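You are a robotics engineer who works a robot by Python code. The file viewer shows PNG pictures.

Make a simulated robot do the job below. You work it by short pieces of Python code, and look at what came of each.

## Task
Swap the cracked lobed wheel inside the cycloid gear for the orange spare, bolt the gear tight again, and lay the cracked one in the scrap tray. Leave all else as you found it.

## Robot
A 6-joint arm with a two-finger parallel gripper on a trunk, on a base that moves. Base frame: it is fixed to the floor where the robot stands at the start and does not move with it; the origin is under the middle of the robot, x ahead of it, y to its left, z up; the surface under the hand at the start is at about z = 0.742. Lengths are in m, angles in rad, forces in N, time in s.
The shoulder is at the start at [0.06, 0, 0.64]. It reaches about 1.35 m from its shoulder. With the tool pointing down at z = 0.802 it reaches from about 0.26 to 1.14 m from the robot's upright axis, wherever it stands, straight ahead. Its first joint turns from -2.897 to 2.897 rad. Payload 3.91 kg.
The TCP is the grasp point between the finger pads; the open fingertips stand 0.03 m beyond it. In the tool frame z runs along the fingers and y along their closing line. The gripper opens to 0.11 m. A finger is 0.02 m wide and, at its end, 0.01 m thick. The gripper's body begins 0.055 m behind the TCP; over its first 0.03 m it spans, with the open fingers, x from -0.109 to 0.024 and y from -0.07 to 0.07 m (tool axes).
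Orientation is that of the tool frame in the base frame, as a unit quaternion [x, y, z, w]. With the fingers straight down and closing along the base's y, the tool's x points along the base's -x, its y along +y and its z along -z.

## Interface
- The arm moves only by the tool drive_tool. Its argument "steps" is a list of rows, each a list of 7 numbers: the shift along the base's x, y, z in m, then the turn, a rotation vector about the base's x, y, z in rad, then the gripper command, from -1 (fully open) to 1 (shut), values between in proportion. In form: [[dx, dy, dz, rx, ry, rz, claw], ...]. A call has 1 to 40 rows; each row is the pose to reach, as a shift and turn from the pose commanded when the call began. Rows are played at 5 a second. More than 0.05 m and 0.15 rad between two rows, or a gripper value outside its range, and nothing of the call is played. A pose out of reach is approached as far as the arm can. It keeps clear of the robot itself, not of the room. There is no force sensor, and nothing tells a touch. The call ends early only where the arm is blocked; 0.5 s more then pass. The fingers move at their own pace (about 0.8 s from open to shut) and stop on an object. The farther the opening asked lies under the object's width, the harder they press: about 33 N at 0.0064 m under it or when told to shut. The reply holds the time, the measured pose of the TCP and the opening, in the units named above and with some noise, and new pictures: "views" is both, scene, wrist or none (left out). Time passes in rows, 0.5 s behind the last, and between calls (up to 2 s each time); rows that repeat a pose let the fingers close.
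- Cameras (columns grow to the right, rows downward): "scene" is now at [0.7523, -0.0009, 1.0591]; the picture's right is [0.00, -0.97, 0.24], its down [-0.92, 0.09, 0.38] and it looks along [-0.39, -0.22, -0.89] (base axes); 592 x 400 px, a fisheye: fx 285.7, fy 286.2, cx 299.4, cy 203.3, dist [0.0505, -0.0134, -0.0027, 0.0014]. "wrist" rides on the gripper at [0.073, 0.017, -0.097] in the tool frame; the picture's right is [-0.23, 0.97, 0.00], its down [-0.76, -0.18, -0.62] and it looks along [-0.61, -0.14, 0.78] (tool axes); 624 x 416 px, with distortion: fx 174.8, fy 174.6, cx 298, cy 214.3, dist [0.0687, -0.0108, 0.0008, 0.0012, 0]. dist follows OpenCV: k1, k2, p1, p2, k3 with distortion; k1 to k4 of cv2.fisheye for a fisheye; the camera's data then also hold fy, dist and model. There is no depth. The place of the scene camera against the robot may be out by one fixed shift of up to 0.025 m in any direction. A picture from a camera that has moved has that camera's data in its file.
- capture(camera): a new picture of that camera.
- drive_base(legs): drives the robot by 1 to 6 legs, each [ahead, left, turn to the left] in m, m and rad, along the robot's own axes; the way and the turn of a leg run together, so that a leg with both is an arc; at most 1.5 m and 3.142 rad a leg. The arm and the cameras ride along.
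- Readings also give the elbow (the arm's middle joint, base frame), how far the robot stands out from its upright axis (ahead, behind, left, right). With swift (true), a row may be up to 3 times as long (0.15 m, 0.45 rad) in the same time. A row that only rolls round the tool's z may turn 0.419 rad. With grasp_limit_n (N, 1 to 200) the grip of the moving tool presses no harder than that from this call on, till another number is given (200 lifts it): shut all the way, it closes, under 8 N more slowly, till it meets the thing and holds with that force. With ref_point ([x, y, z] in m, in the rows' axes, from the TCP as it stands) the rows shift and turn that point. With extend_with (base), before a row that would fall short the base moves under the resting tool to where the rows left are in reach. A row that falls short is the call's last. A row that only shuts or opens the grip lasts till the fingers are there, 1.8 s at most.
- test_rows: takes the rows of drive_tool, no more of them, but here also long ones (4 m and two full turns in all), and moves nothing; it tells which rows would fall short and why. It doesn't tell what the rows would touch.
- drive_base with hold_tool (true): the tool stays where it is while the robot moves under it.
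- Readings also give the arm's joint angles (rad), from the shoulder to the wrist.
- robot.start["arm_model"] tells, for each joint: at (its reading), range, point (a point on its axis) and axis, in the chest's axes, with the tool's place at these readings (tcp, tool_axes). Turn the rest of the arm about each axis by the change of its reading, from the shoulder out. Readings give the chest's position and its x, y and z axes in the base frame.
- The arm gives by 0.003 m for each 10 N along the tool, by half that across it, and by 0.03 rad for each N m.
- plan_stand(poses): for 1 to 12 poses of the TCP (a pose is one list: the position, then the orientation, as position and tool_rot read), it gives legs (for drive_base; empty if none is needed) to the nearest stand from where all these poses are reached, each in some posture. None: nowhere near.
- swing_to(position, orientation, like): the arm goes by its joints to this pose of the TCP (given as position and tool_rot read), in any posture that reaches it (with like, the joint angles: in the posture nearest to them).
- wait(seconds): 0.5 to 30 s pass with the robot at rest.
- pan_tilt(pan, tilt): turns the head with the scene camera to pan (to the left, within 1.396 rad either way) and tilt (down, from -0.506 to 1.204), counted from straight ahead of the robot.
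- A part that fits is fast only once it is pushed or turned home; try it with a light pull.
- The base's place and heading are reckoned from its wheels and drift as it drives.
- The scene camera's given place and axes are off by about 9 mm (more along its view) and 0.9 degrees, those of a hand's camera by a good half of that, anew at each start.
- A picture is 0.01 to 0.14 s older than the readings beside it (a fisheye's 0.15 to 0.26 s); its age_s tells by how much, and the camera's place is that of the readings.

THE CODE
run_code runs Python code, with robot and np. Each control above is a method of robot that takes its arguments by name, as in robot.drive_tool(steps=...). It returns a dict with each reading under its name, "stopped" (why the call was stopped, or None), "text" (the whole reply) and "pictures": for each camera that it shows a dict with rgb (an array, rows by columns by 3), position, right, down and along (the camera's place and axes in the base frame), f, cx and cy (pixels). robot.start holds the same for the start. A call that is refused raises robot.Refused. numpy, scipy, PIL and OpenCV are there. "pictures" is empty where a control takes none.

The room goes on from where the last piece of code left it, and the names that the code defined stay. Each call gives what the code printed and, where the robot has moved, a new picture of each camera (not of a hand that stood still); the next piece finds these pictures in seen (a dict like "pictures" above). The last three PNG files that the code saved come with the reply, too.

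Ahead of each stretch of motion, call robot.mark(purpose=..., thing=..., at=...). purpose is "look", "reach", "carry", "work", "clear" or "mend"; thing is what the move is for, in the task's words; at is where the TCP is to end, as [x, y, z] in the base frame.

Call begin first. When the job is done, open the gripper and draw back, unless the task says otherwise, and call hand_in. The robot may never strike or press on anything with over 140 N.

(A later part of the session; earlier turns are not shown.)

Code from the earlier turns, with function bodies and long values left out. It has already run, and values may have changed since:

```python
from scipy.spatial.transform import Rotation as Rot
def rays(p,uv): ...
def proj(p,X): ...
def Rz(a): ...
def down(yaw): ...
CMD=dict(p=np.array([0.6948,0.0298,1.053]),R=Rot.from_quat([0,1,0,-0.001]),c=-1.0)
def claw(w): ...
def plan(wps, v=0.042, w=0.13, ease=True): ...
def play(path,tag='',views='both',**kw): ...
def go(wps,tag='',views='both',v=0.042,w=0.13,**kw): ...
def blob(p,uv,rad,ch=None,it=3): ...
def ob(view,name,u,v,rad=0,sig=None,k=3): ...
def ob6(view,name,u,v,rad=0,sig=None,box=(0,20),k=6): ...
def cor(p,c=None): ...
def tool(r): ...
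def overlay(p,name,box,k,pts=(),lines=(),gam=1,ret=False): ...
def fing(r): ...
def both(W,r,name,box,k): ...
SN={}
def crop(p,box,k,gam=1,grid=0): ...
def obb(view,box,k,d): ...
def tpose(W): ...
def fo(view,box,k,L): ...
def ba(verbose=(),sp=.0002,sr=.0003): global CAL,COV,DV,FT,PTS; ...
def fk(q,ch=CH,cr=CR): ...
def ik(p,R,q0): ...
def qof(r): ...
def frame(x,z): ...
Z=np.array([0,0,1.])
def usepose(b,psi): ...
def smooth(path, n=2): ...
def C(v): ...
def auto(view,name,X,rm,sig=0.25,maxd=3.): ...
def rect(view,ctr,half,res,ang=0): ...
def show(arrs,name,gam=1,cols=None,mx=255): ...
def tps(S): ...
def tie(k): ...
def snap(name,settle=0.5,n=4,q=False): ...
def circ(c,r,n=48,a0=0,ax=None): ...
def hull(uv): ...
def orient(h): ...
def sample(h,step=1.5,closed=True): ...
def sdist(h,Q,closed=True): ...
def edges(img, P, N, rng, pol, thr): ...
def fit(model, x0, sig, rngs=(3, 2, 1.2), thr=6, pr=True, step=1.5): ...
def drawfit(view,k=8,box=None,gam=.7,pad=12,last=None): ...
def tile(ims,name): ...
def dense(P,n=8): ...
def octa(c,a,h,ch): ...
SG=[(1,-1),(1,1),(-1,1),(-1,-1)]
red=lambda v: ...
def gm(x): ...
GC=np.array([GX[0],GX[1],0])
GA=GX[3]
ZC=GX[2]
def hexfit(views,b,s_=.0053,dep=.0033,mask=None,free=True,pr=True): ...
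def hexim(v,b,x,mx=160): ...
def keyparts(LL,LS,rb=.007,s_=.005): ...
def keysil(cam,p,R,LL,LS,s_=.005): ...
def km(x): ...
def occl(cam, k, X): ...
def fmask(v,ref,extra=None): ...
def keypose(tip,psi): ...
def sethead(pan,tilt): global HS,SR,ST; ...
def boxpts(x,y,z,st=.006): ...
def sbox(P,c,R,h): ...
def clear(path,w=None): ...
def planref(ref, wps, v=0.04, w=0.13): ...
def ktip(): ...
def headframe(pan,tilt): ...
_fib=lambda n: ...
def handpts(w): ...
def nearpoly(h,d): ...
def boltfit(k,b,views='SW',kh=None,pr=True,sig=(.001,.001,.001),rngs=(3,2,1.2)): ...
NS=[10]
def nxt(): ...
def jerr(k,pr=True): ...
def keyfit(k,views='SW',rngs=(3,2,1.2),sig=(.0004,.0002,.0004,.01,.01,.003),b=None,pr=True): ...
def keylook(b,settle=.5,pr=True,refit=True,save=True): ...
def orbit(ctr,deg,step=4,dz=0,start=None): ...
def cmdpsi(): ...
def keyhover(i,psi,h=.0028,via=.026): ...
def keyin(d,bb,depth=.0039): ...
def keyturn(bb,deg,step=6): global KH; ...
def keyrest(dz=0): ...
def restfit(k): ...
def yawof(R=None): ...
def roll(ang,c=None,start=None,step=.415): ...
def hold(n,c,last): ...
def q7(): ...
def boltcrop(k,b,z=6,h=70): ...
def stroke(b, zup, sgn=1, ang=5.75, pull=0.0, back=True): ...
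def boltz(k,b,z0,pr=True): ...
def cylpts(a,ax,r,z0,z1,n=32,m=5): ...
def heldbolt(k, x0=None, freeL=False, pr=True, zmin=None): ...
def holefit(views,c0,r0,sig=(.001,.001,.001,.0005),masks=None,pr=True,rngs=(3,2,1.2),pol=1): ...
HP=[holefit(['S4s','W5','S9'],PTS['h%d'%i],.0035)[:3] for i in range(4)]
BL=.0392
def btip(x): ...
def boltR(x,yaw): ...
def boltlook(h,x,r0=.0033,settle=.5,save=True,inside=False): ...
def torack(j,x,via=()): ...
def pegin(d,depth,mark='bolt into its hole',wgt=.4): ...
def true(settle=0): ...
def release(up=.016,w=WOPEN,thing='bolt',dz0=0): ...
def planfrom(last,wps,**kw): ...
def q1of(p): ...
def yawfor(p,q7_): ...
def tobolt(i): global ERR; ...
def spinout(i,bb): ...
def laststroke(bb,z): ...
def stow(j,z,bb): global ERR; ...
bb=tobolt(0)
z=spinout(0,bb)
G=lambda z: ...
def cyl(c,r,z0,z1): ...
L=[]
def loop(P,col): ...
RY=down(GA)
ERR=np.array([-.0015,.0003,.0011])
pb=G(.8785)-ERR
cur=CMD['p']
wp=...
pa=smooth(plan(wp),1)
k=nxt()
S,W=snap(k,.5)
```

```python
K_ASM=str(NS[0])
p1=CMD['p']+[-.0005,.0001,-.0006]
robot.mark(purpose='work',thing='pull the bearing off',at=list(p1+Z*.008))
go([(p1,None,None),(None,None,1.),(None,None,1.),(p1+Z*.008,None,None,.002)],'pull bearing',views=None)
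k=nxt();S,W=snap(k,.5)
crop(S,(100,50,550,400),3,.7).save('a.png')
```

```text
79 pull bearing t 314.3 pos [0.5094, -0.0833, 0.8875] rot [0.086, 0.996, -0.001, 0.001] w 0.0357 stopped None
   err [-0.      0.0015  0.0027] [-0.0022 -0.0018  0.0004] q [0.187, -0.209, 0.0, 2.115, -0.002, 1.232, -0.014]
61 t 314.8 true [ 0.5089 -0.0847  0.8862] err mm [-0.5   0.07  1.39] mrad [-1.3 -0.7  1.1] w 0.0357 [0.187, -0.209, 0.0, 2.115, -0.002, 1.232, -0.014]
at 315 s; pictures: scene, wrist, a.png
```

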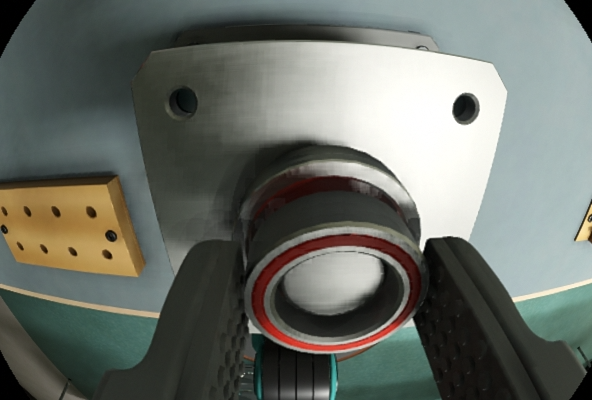

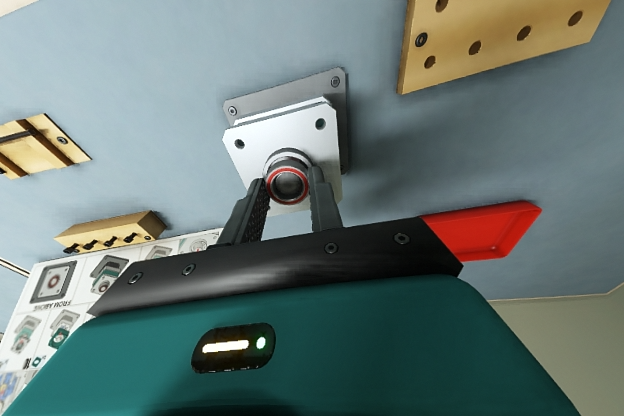

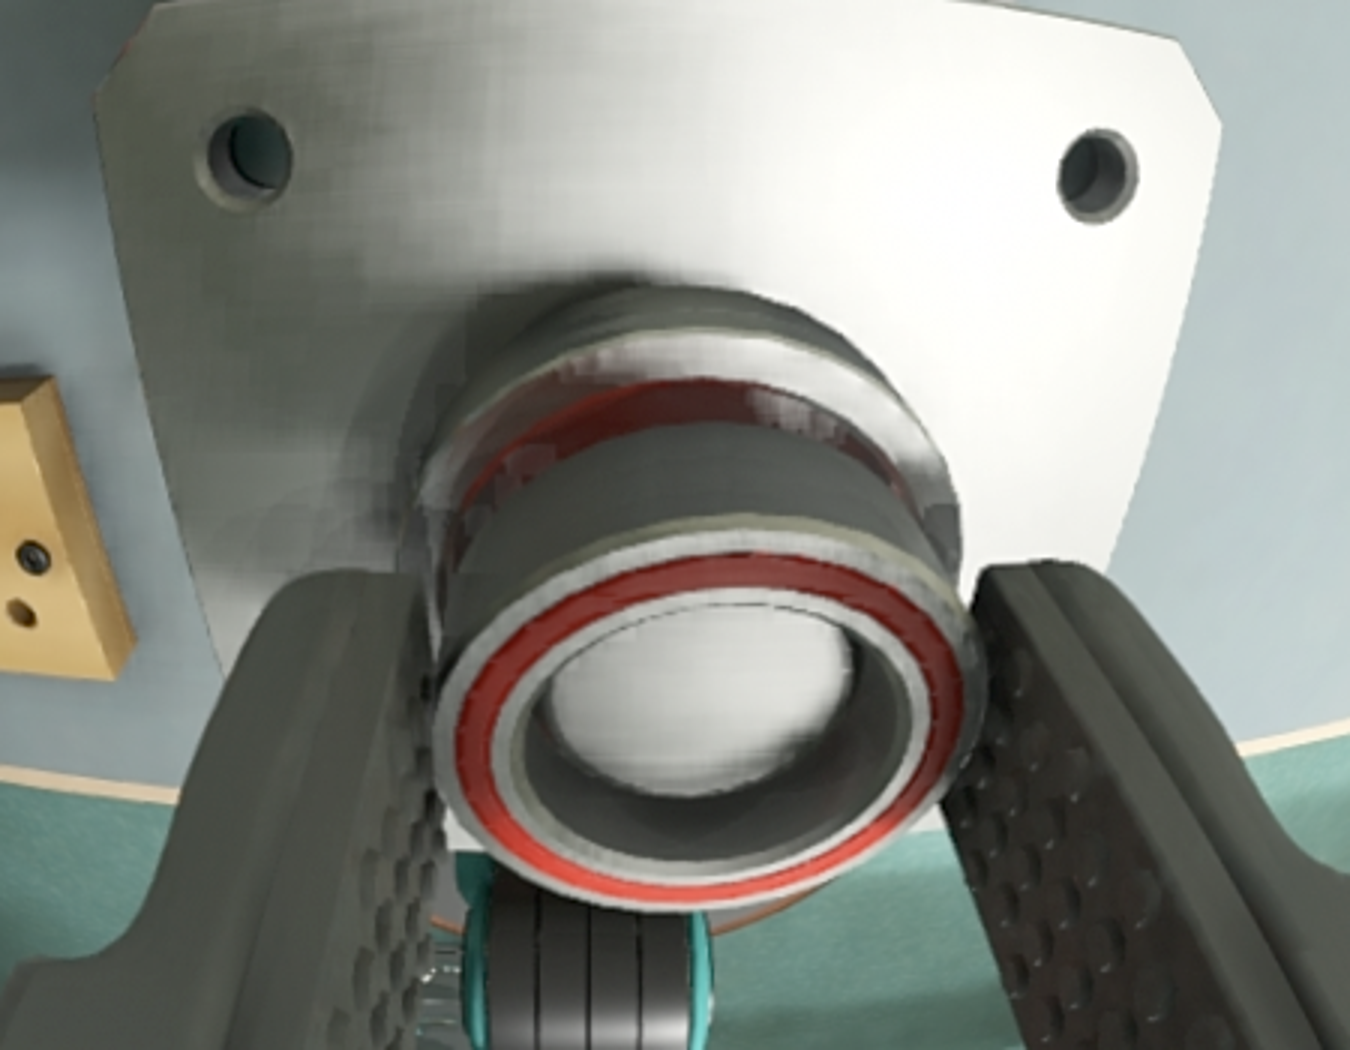

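```python
def ringfit(views,c0,sig=(.002,.002,.002),pr=True,rngs=(6,3,1.5)):
    CC={v:C(v) for v in views};MK={v:fmask(v,np.array(c0)) for v in views}
    def m(x):
        return [dict(view=v,uv=orient(proj(c,circ(x[:3],r_))),pol=pl,img=red(v),mask=MK[v],w=1 if v[0]=='S' else .5) for v,c in CC.items() for r_,pl in((x[3],-1),(x[4],1))]
    x=fit(m,np.r_[c0,.0165,.0143],list(sig)+[.00005,.00005],rngs=rngs,pr=False)
    if pr: print('  bearing top',x,'sd',(fit.sd*1e3).round(2),[len(q) for q in fit.last[1]])
    return x[:3]
BT0=ringfit(['S'+K_ASM,'W'+K_ASM],G(.856));print(BT0-GC)
k=str(NS[0]);bt=ringfit(['S'+k,'W'+k],G(.8638));BH=SN[k]['R'].inv().apply(bt-SN[k]['p']);print('in hand',BH)
def zofr(view,uv,ctr,r):
    # height at which the ray through uv first meets the upright cylinder
    c=C(view);d=rays(c,uv)[0];o=c['position'][:2]-ctr[:2];a=d[:2]@d[:2];b=o@d[:2];t=(-b-np.sqrt(b*b-a*(o@o-r*r)))/a;return c['position'][2]+t*d[2]
print('bottom',zofr('S'+k,(100+745/3,50+423/3),bt,.0185),'top',zofr('S'+k,(100+765/3,50+516/3),bt,.0185))
ZT=.7422
PB=np.array([.432,-.245,ZT+.0125])
pa=smooth(plan([(CMD['p']+Z*.012,None,None,.006),(CMD['p']+[-.02,-.05,.022],None,None,.025),(np.r_[PB[:2]+[.01,.02],.86],None,None,.035),(PB-RY.apply(BH)-ERR+Z*.007,None,None,.02)]),1)
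pa+=hold(1,1.,pa[-1]);clear(pa,.037)
robot.mark(purpose='carry',thing='bearing',at=list(pa[-1][0]))
play(pa,'bearing over table',views=None)
k=nxt();S,W=snap(k,.5);bt=ringfit(['S'+k,'W'+k],SN[k]['p']+SN[k]['R'].apply(BH));print(SN[k]['R'].inv().apply(bt-SN[k]['p']))
crop(S,(100,50,550,400),3,.7).save('a.png')
```

```text
bearing top [ 0.5086 -0.0845  0.8564  0.0165  0.0142] sd [0.04 0.01 0.03 0.02 0.01] [300, 258, 80, 69]
[0.0002 0.     0.8564]
  bearing top [ 0.5085 -0.0848  0.8643  0.0165  0.0142] sd [0.04 0.01 0.03 0.02 0.01] [303, 260, 71, 69]
in hand [ 0.0005 -0.0001  0.0219]
bottom 0.8531808013626248 top 0.8641727036242068
{('fingers', 'gear'): 17, ('fingers', 'hub'): 4, ('fingers', 'table'): 10}
80 bearing over table t 318.2 pos [0.432, -0.2468, 0.7835] rot [0.086, 0.996, 0.0, 0.0] w 0.0357 stopped None
   err [-0.002  -0.0015  0.001 ] [0.     0.     0.0004] q [0.585, -0.159, 0.0, 2.271, 0.0, 1.025, -0.414]
62 t 318.7 true [ 0.4332 -0.2467  0.7831] err mm [-0.77 -1.45  0.63] mrad [-1.  -0.7  1.1] w 0.0357 [0.585, -0.159, 0.0, 2.272, 0.0, 1.025, -0.414]
  bearing top [ 0.4328 -0.2468  0.7612  0.0165  0.0142] sd [0.04 0.01 0.04 0.02 0.01] [302, 260, 70, 69]
[ 0.0005 -0.0001  0.0219]
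at 319 s; pictures: scene, wrist, a.png
```

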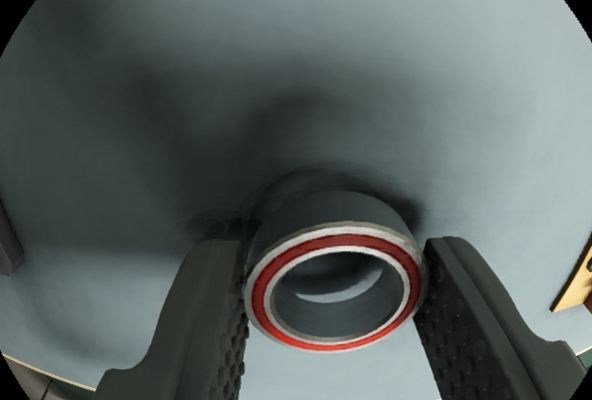

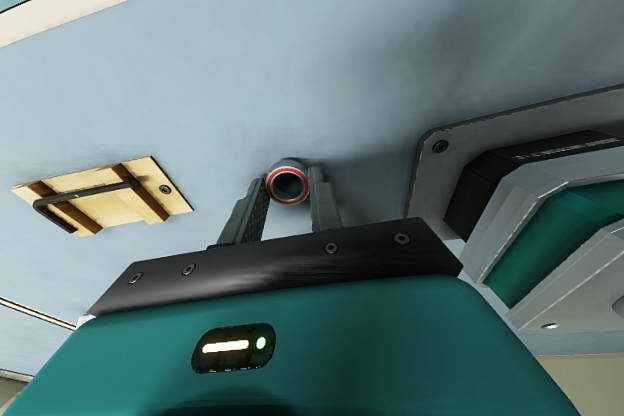

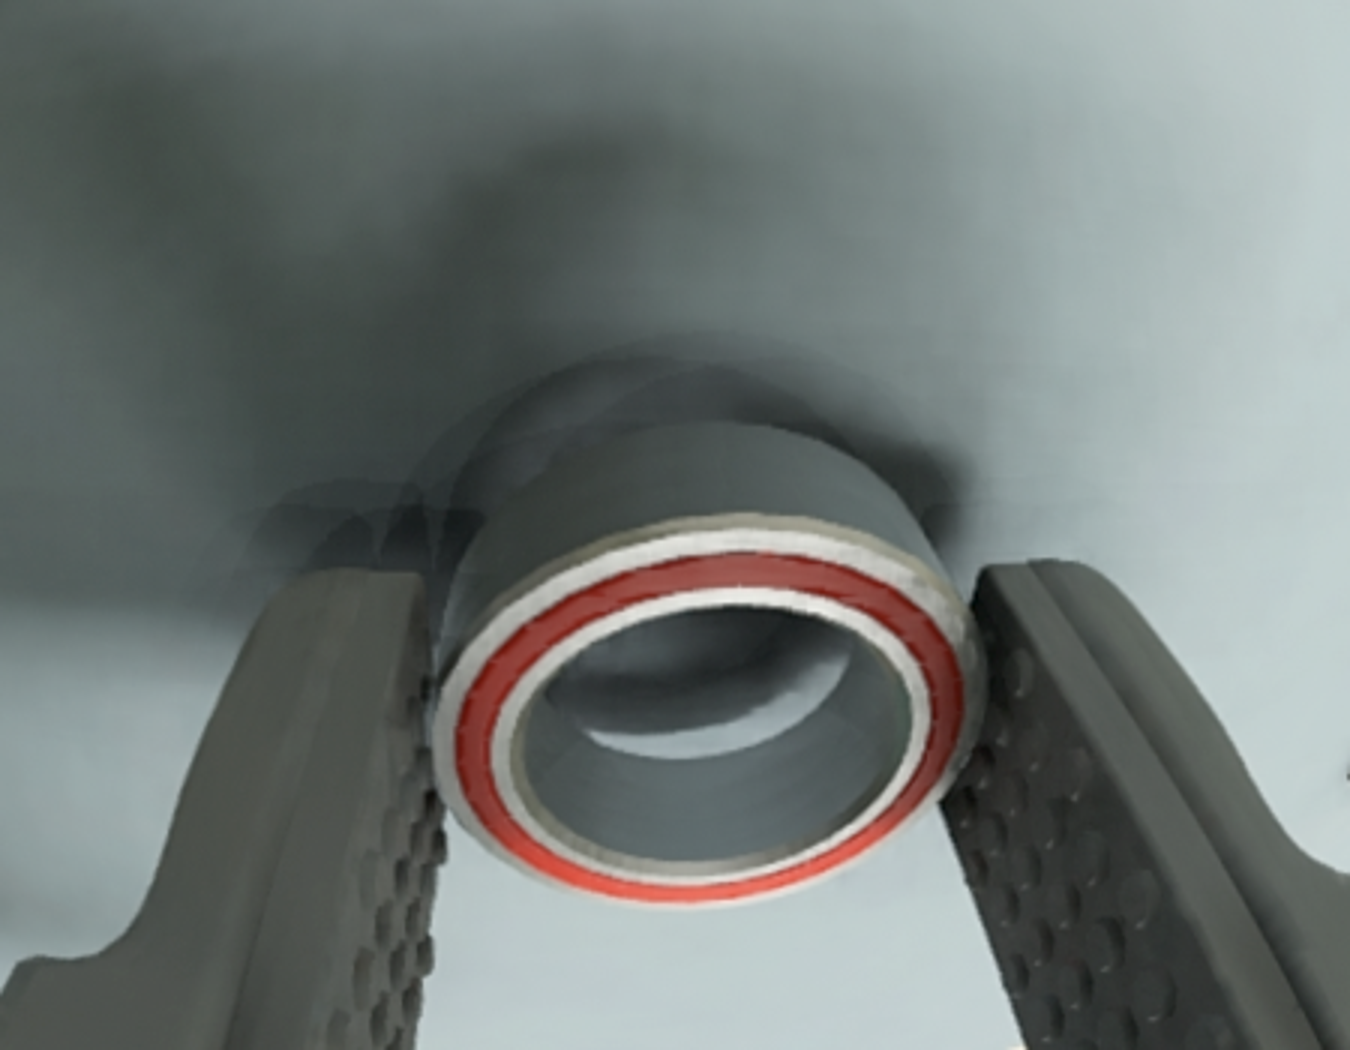

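```python
robot.mark(purpose='carry',thing='bearing',at=list(CMD['p']-Z*.0075))
go([(CMD['p']-Z*.0075,None,None,.003),(None,None,None)],'set bearing',views=None);p,R=true();print('bearing top',p+R.apply(BH),p-CMD['p'])
PBEAR=p+R.apply(BH)
ERR=np.array([-.0008,0,.0014])
pa=release(.02,claw(.05),'bearing');play(pa,'let go',views=None)
k=nxt();snap(k,.5);PBEAR=ringfit(['S'+k,'W'+k],PBEAR)
pc=G(ZC+.0315)-ERR;cur=CMD['p']
pa=smooth(plan([(cur+[0,0,.08],None,None,.03),(pc+[-.02,-.045,.04],None,claw(.06),.035),(pc+Z*.03,None,None,.02),(pc+Z*.01,None,None,.012),(pc,None,None,.005)]),1);clear(pa[:-4])
robot.mark(purpose='reach',thing='cover',at=list(pc))
play(pa,'at hub',views=None)
k=nxt();S,W=snap(k,.5);print(SN[k]['p']-G(0))
crop(S,(0,0,592,400),3,.7).save('a.png')
```

```text
81 set bearing t 319.7 pos [0.4319, -0.2467, 0.7751] rot [0.086, 0.996, 0.0, 0.0] w 0.0357 stopped None
   err [-0.0021 -0.0014  0.0001] [0.     0.     0.0004] q [0.586, -0.154, 0.0, 2.281, 0.0, 1.011, -0.415]
bearing top [ 0.4323 -0.2464  0.7544] [-0.0012 -0.0011  0.0013]
82 let go t 321.7 pos [0.4331, -0.2468, 0.7956] rot [0.086, 0.996, 0.0, 0.0] w 0.0498 stopped None
   err [-0.0009 -0.0015  0.0006] [0.     0.     0.0004] q [0.586, -0.169, 0.0, 2.257, 0.0, 1.052, -0.414]
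63 t 322.2 true [ 0.4325 -0.2463  0.7954] err mm [-1.47 -1.04  0.39] mrad [0.3 0.4 1. ] w 0.0498 [0.586, -0.169, 0.0, 2.257, 0.0, 1.052, -0.414]
  bearing top [ 0.4324 -0.2465  0.7544  0.0165  0.0142] sd [0.04 0.01 0.06 0.02 0.02] [255, 220, 74, 64]
{('fingers', 'gear'): 22, ('fingers', 'hub'): 12}
83 at hub t 325.4 pos [0.5081, -0.086, 0.8689] rot [0.085, 0.996, 0.001, 0.002] w 0.0597 stopped None
   err [-0.0011 -0.0014  0.001 ] [ 0.0016 -0.0042  0.0024] q [0.188, -0.204, 0.0, 2.143, 0.002, 1.196, -0.019]
64 t 325.9 true [ 0.5081 -0.0852  0.8694] err mm [-1.17 -0.6   1.52] mrad [ 1.7 -4.7  0.8] w 0.0597 [0.188, -0.204, 0.0, 2.143, 0.002, 1.196, -0.019]
[-0.0004 -0.0006  0.8694]
at 326 s; pictures: scene, wrist, a.png
```

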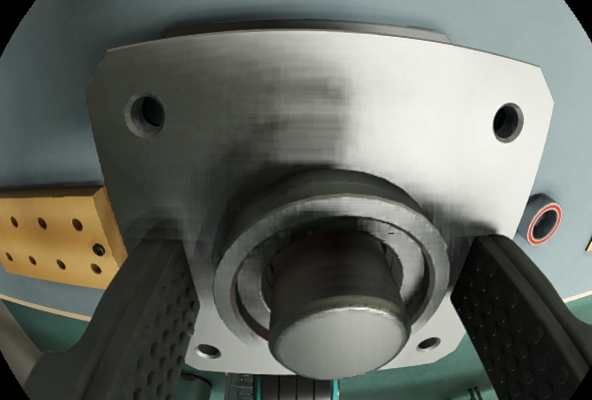

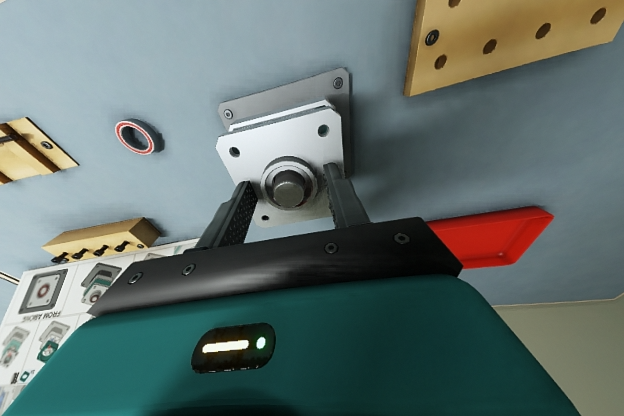

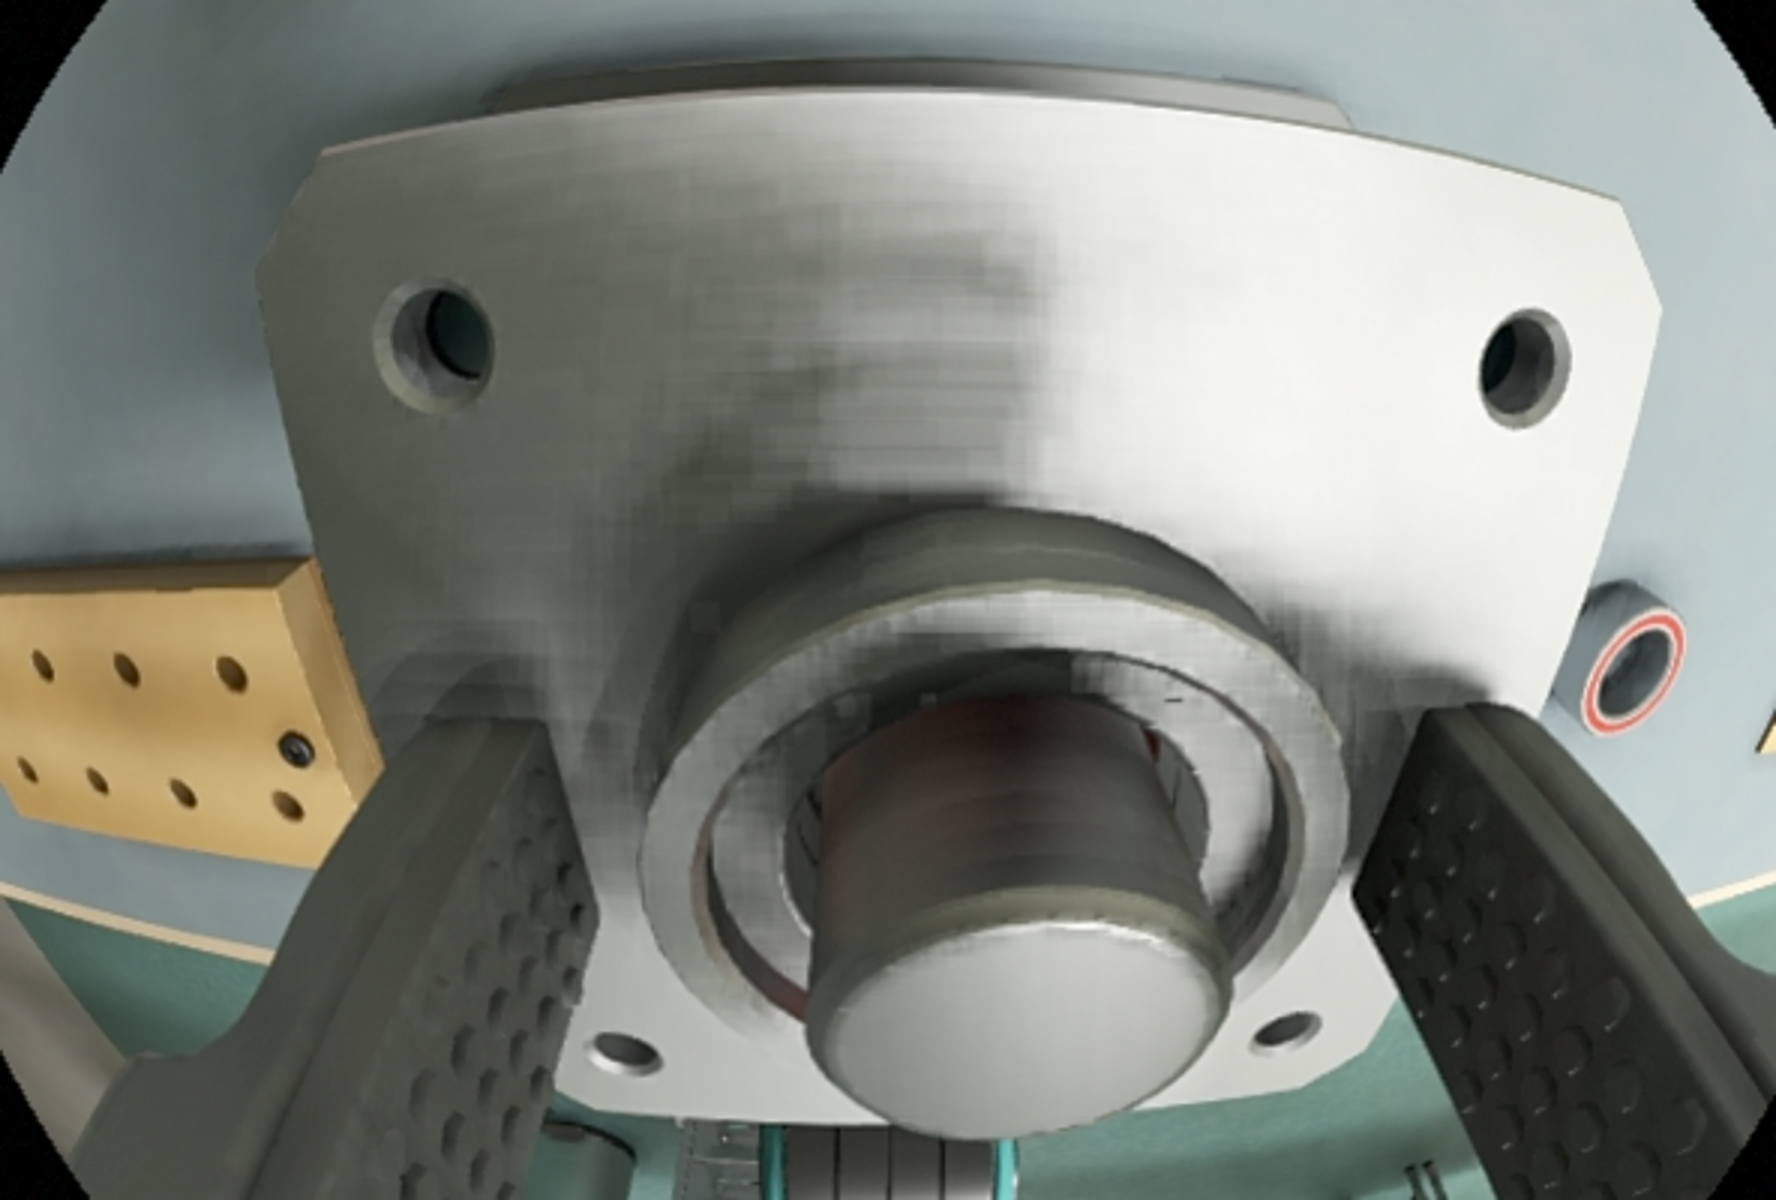

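```python
K_COV=str(NS[0]);ZT=.7424
def coverfit(k,x0,sig=(.001,.001,.001,.01,.005,.005),pr=True,rngs=(5,3,1.5),views='SW'):
    CC={v+k:C(v+k) for v in views};MK={v:fmask(v,np.array(x0[:3])) for v in CC}
    def m(x):
        R=Rot.from_rotvec([x[4],x[5],0])*Rz(x[3]);T=lambda P:x[:3]+R.apply(P);M=[]
        for v,c in CC.items():
            M.append(dict(view=v,uv=orient(proj(c,T(octa(np.zeros(3),0,.0457,.0062)))),pol=0,mask=MK[v],w=.4))
            for sx,sy in SG: M.append(dict(view=v,uv=orient(proj(c,T(circ([sx*.0336,sy*.0336,-.0008],.0033)))),pol=1,mask=MK[v],w=.5,thr=4))
        return M
    x=fit(m,x0,sig,rngs=rngs,pr=False)
    if pr: print('  cover',x,'rel',(np.r_[x[:3]-G(ZC),x[3]-GA,x[4:]]*1e3).round(2))
    return x
CV0=coverfit(K_COV,np.r_[G(ZC),GA,0,0]);drawfit('S'+K_COV,3,(0,0,592,400)).save('a.png')
p1=CMD['p']+[.0003,.0005,-.0003]
robot.mark(purpose='work',thing='lift the cover off',at=list(p1+Z*.008))
go([(p1,None,None),(None,None,1.),(None,None,1.),(p1+Z*.008,None,None,.002)],'lift cover',views=None)
k=nxt();S,W=snap(k,.5);cv=coverfit(k,np.r_[G(ZC+.008),GA,0,0])
crop(W,(190,50,390,250),6,.7).save('b.png')
```

```text
cover [ 0.5085 -0.0846  0.8383 -0.1752  0.0015  0.0015] rel [ 0.07  0.02  0.47 -2.56  1.51  1.54]
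84 lift cover t 328.1 pos [0.5074, -0.0851, 0.8782] rot [0.085, 0.996, 0.0, 0.001] w 0.0455 stopped None
   err [-0.0021 -0.001   0.0026] [-0.0002 -0.002   0.0024] q [0.187, -0.208, 0.0, 2.131, 0.0, 1.213, -0.016]
65 t 328.6 true [ 0.5081 -0.0845  0.8774] err mm [-1.39 -0.41  1.79] mrad [ 0.8 -2.8  1. ] w 0.0455 [0.187, -0.208, 0.0, 2.131, 0.0, 1.213, -0.016]
  cover [ 0.5084 -0.0846  0.8464 -0.178   0.0016  0.0022] rel [-0.   -0.03  8.61 -5.31  1.6   2.18]
at 329 s; pictures: scene, wrist, a.png, b.png
```

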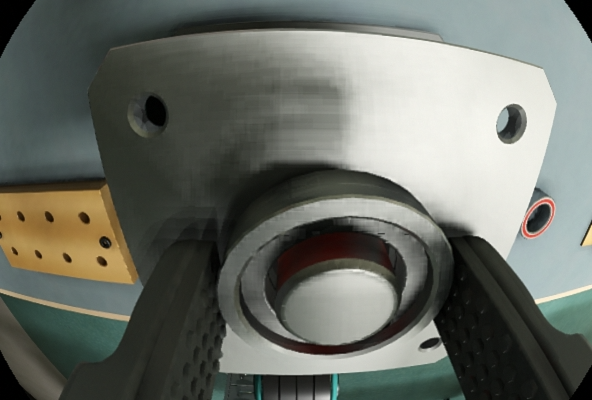

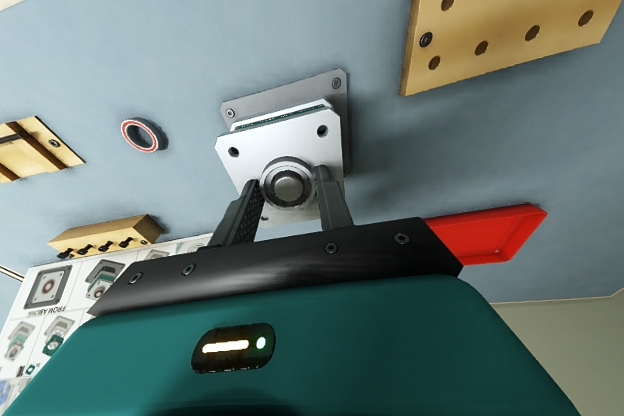

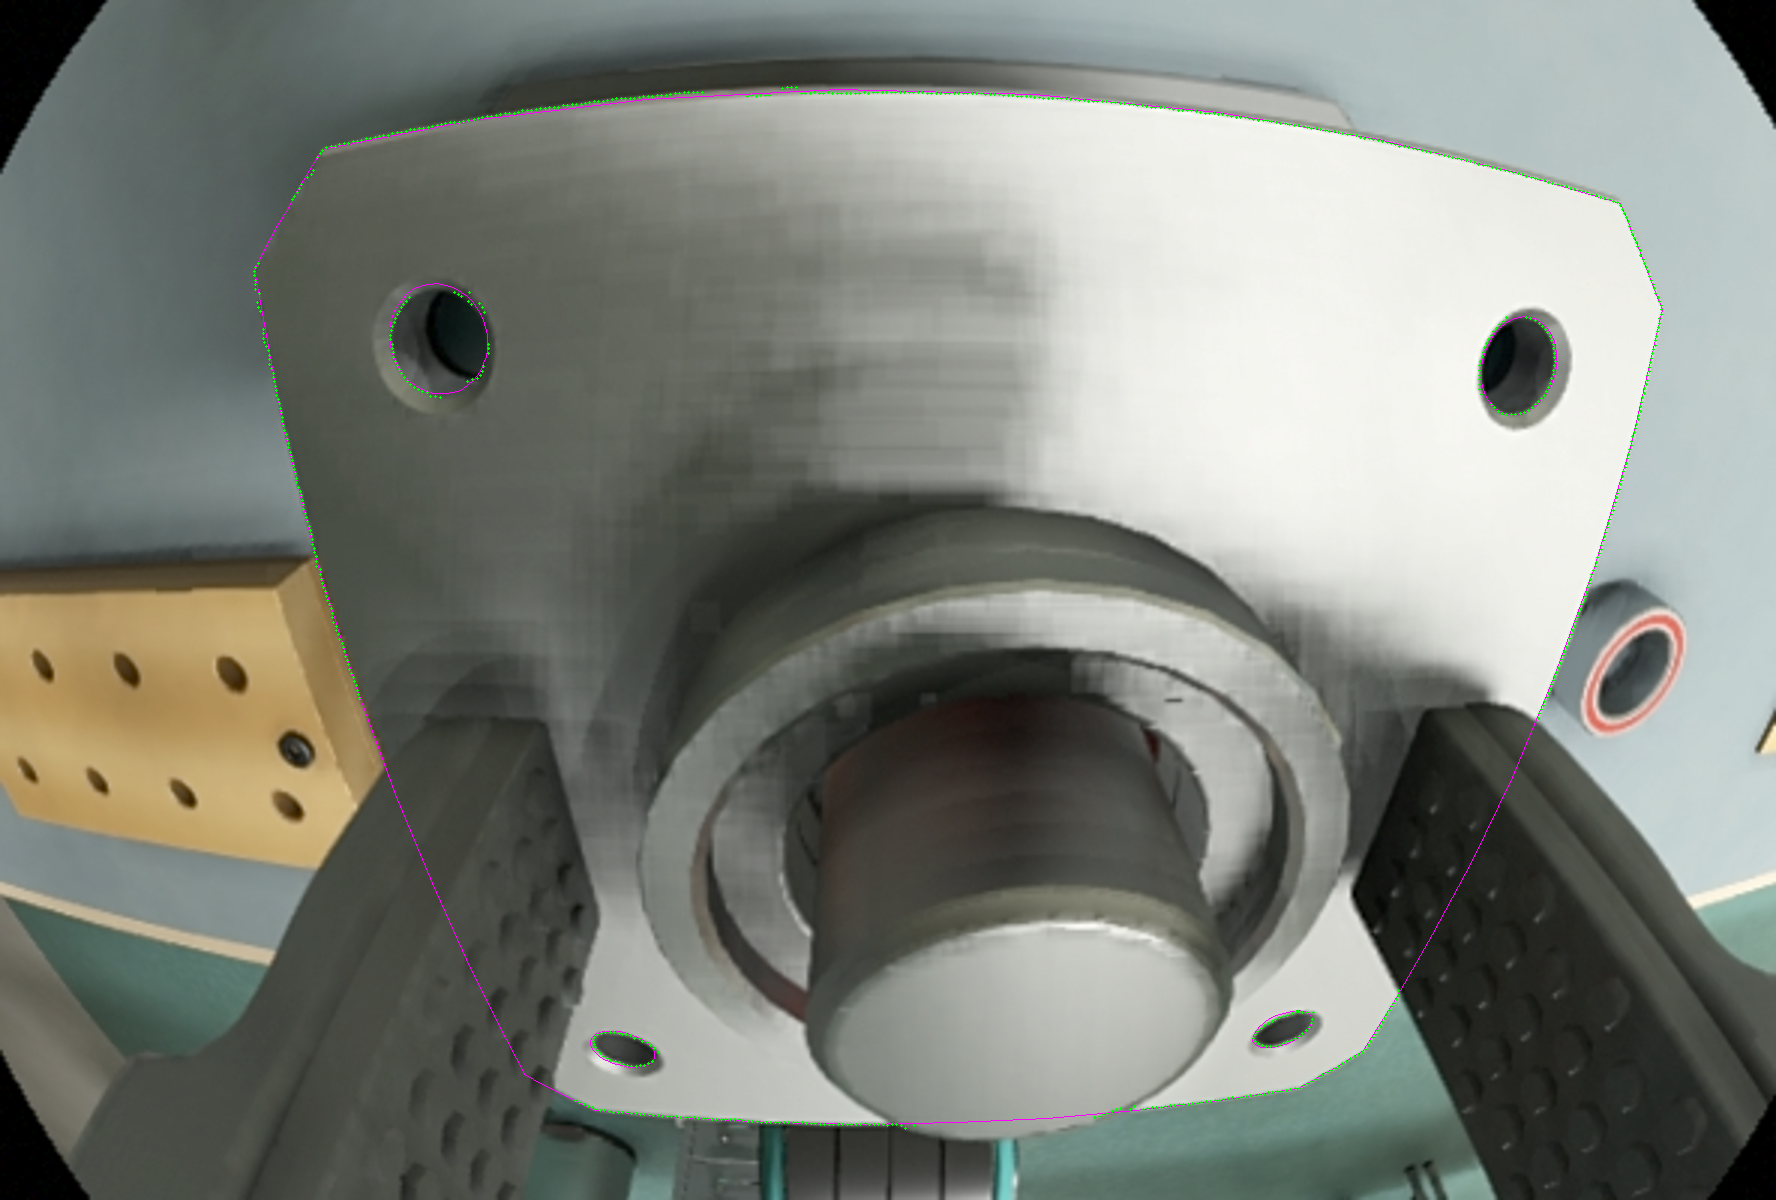

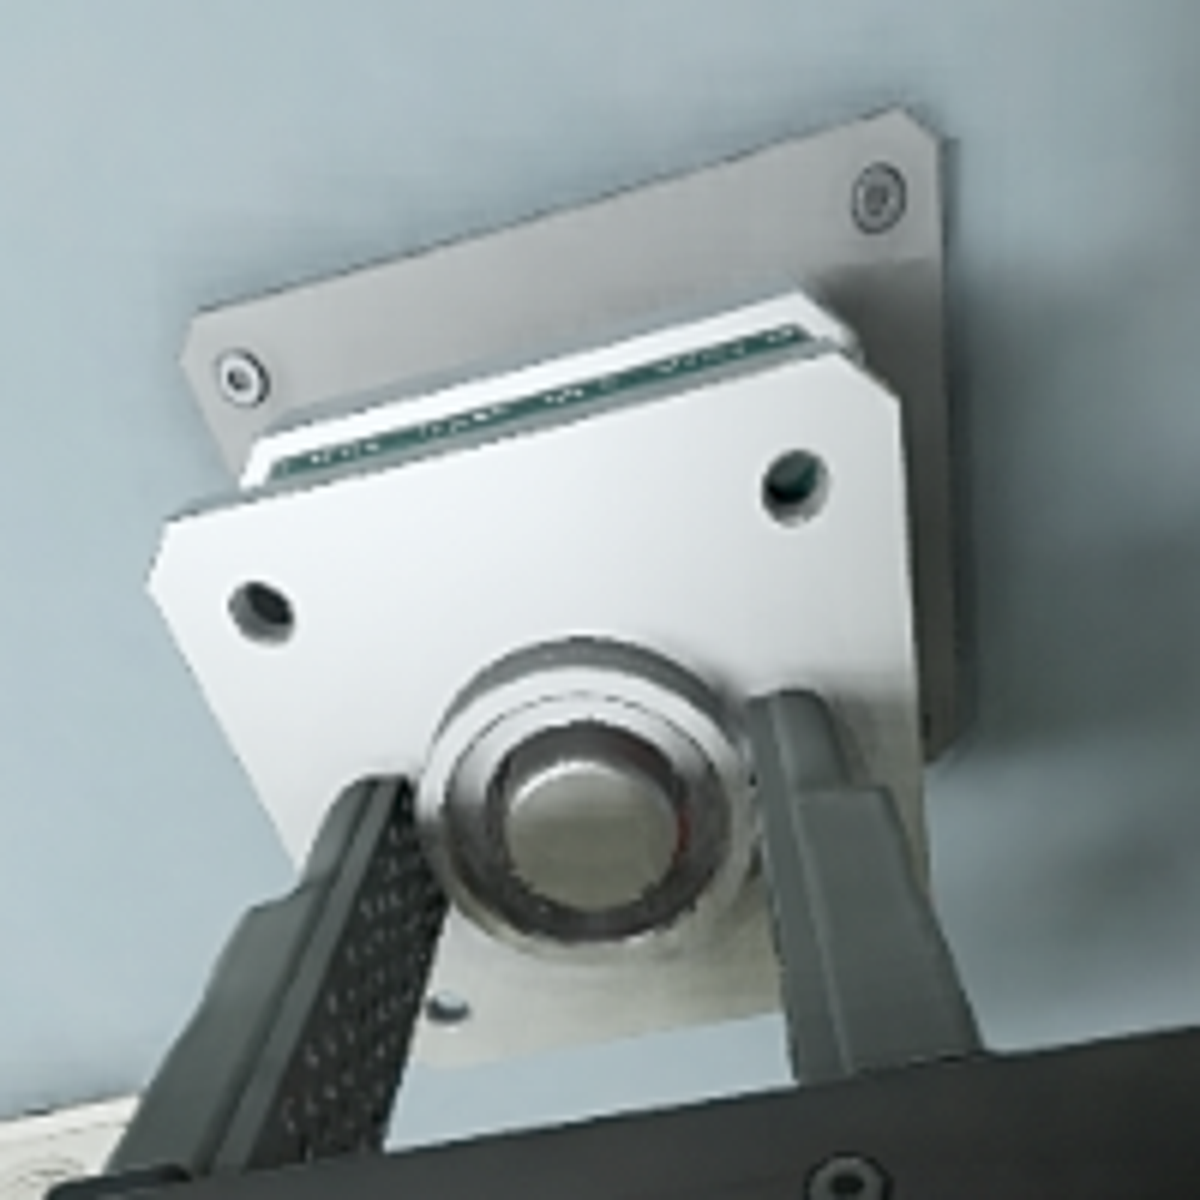

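```python
def inhand(k,X): return SN[k]['R'].inv().apply(np.array(X)-SN[k]['p'])
CH_=inhand(k,cv[:3]);print(CH_)
ERR=np.array([-.0012,0,.001])
PC=np.array([.64,.14,ZT+.0085]);pt=PC-RY.apply(CH_)-ERR;cur=CMD['p']
pa=plan([(cur+Z*.032,None,None,.011)])
pa+=planfrom(pa[-1],[(cur+[.015,.03,.044],None,None,.02),(np.r_[pt[:2]-[.012,.03],.88],None,None,.04),(pt+Z*.03,None,None,.03),(pt+Z*.007,None,None,.009)])
clear(pa,.046)
robot.mark(purpose='carry',thing='cover',at=list(pt))
play(pa,'cover over table',views=None)
k=nxt();S,W=snap(k,.5);cv=coverfit(k,np.r_[SN[k]['p']+SN[k]['R'].apply(CH_),GA,0,0])
```

```text
[-0.0002 -0.0001  0.031 ]
{('fingers', 'gear'): 12, ('fingers', 'hub'): 3, ('fingers', 'table'): 16}
85 cover over table t 332.4 pos [0.6401, 0.1412, 0.7884] rot [0.085, 0.996, 0.0, 0.001] w 0.0455 stopped None
   err [-0.0009  0.0011  0.0005] [-0.0002 -0.002   0.0024] q [-0.239, 0.082, 0.0, 2.007, -0.002, 1.047, 0.41]
66 t 332.9 true [0.6406 0.1405 0.7886] err mm [-0.36  0.36  0.73] mrad [ 0.  -2.7  0.9] w 0.0455 [-0.239, 0.082, 0.0, 2.007, -0.002, 1.047, 0.41]
  cover [ 0.6409  0.1404  0.7576 -0.1774 -0.0008  0.0021] rel [132.52 224.98 -80.21  -4.7   -0.75   2.1 ]
at 333 s; pictures: scene, wrist
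```

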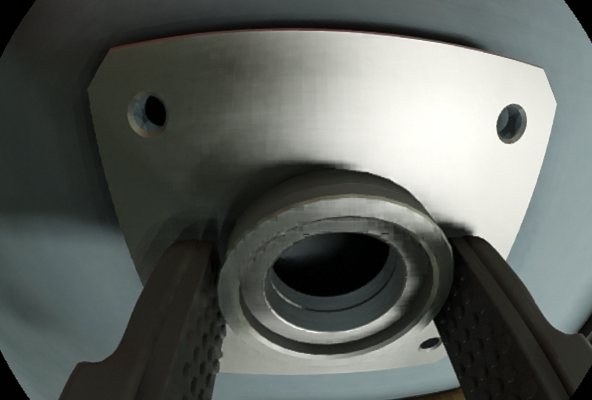

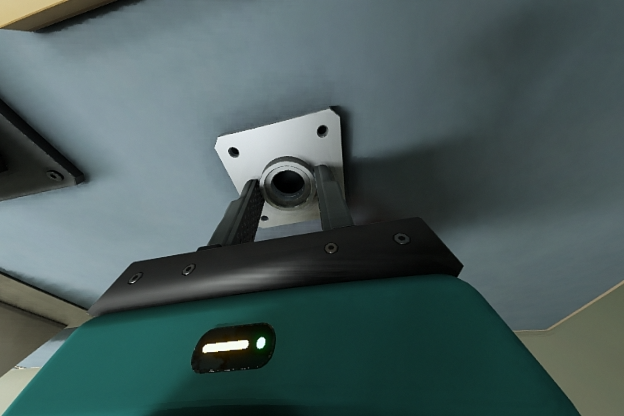

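```python
go([(CMD['p']-Z*.0072,None,None,.0025),(None,None,None)],'set cover',views=None);p,R=true();print('cover top',p+R.apply(CH_),p-CMD['p'])
e=p-CMD['p'];PCOV=p+R.apply(CH_)
play(release(.018,claw(.058),'cover',dz0=max(0,e[2]-.0012)),'let go',views=None)
k=nxt();snap(k,.5);PCOV=coverfit(k,np.r_[PCOV,cv[3],0,0])
cur=CMD['p'];pr=G(.91)-ERR
pa=smooth(plan([(cur+[-.005,-.01,.07],None,None,.03),(pr+[.03,.06,.005],None,claw(.102),.04),(pr,None,None,.025)]),1);clear(pa)
robot.mark(purpose='reach',thing='green ring',at=list(G(.85)))
play(pa,'over ring',views=None)
k=nxt();S,W=snap(k,.8);K_OPEN=k
crop(S,(100,0,550,330),4,.7).save('a.png');crop(W,(210,80,380,230),9,.7).save('b.png')
```

```text
86 set cover t 334.1 pos [0.6403, 0.1402, 0.783] rot [0.085, 0.996, 0.0, 0.001] w 0.0455 stopped None
   err [-0.0007  0.0001  0.0023] [-0.0002 -0.002   0.0024] q [-0.239, 0.087, 0.0, 2.012, -0.002, 1.035, 0.41]
cover top [0.6413 0.1405 0.7512] [0.     0.0004 0.0015]
87 let go t 335.6 pos [0.6381, 0.1401, 0.7998] rot [0.085, 0.996, 0.0, 0.0] w 0.0583 stopped None
   err [-0.0029 -0.      0.0008] [0.     0.     0.0024] q [-0.239, 0.072, 0.0, 1.997, -0.002, 1.068, 0.41]
67 t 336.1 true [0.6389 0.1405 0.8   ] err mm [-2.07  0.34  0.94] mrad [ 0.1 -1.6  1.5] w 0.0583 [-0.239, 0.072, 0.0, 1.997, -0.002, 1.07, 0.41]
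  cover [ 0.6414  0.1405  0.7511 -0.1732 -0.0015  0.0012] rel [133.   225.09 -86.67  -0.49  -1.46   1.19]
{('fingers', 'hub'): 25}
88 over ring t 339.0 pos [0.5083, -0.0843, 0.9101] rot [0.085, 0.996, -0.001, 0.001] w 0.1023 stopped None
   err [-0.0013  0.0003  0.0011] [-0.0022 -0.0018  0.0024] q [0.185, -0.222, 0.0, 2.082, 0.0, 1.276, -0.016]
68 t 339.8 true [ 0.5085 -0.084   0.9099] err mm [-1.09  0.62  0.88] mrad [-1.1 -3.2  2.2] w 0.1023 [0.185, -0.222, 0.0, 2.08, -0.002, 1.276, -0.014]
at 340 s; pictures: scene, wrist, a.png, b.png
```

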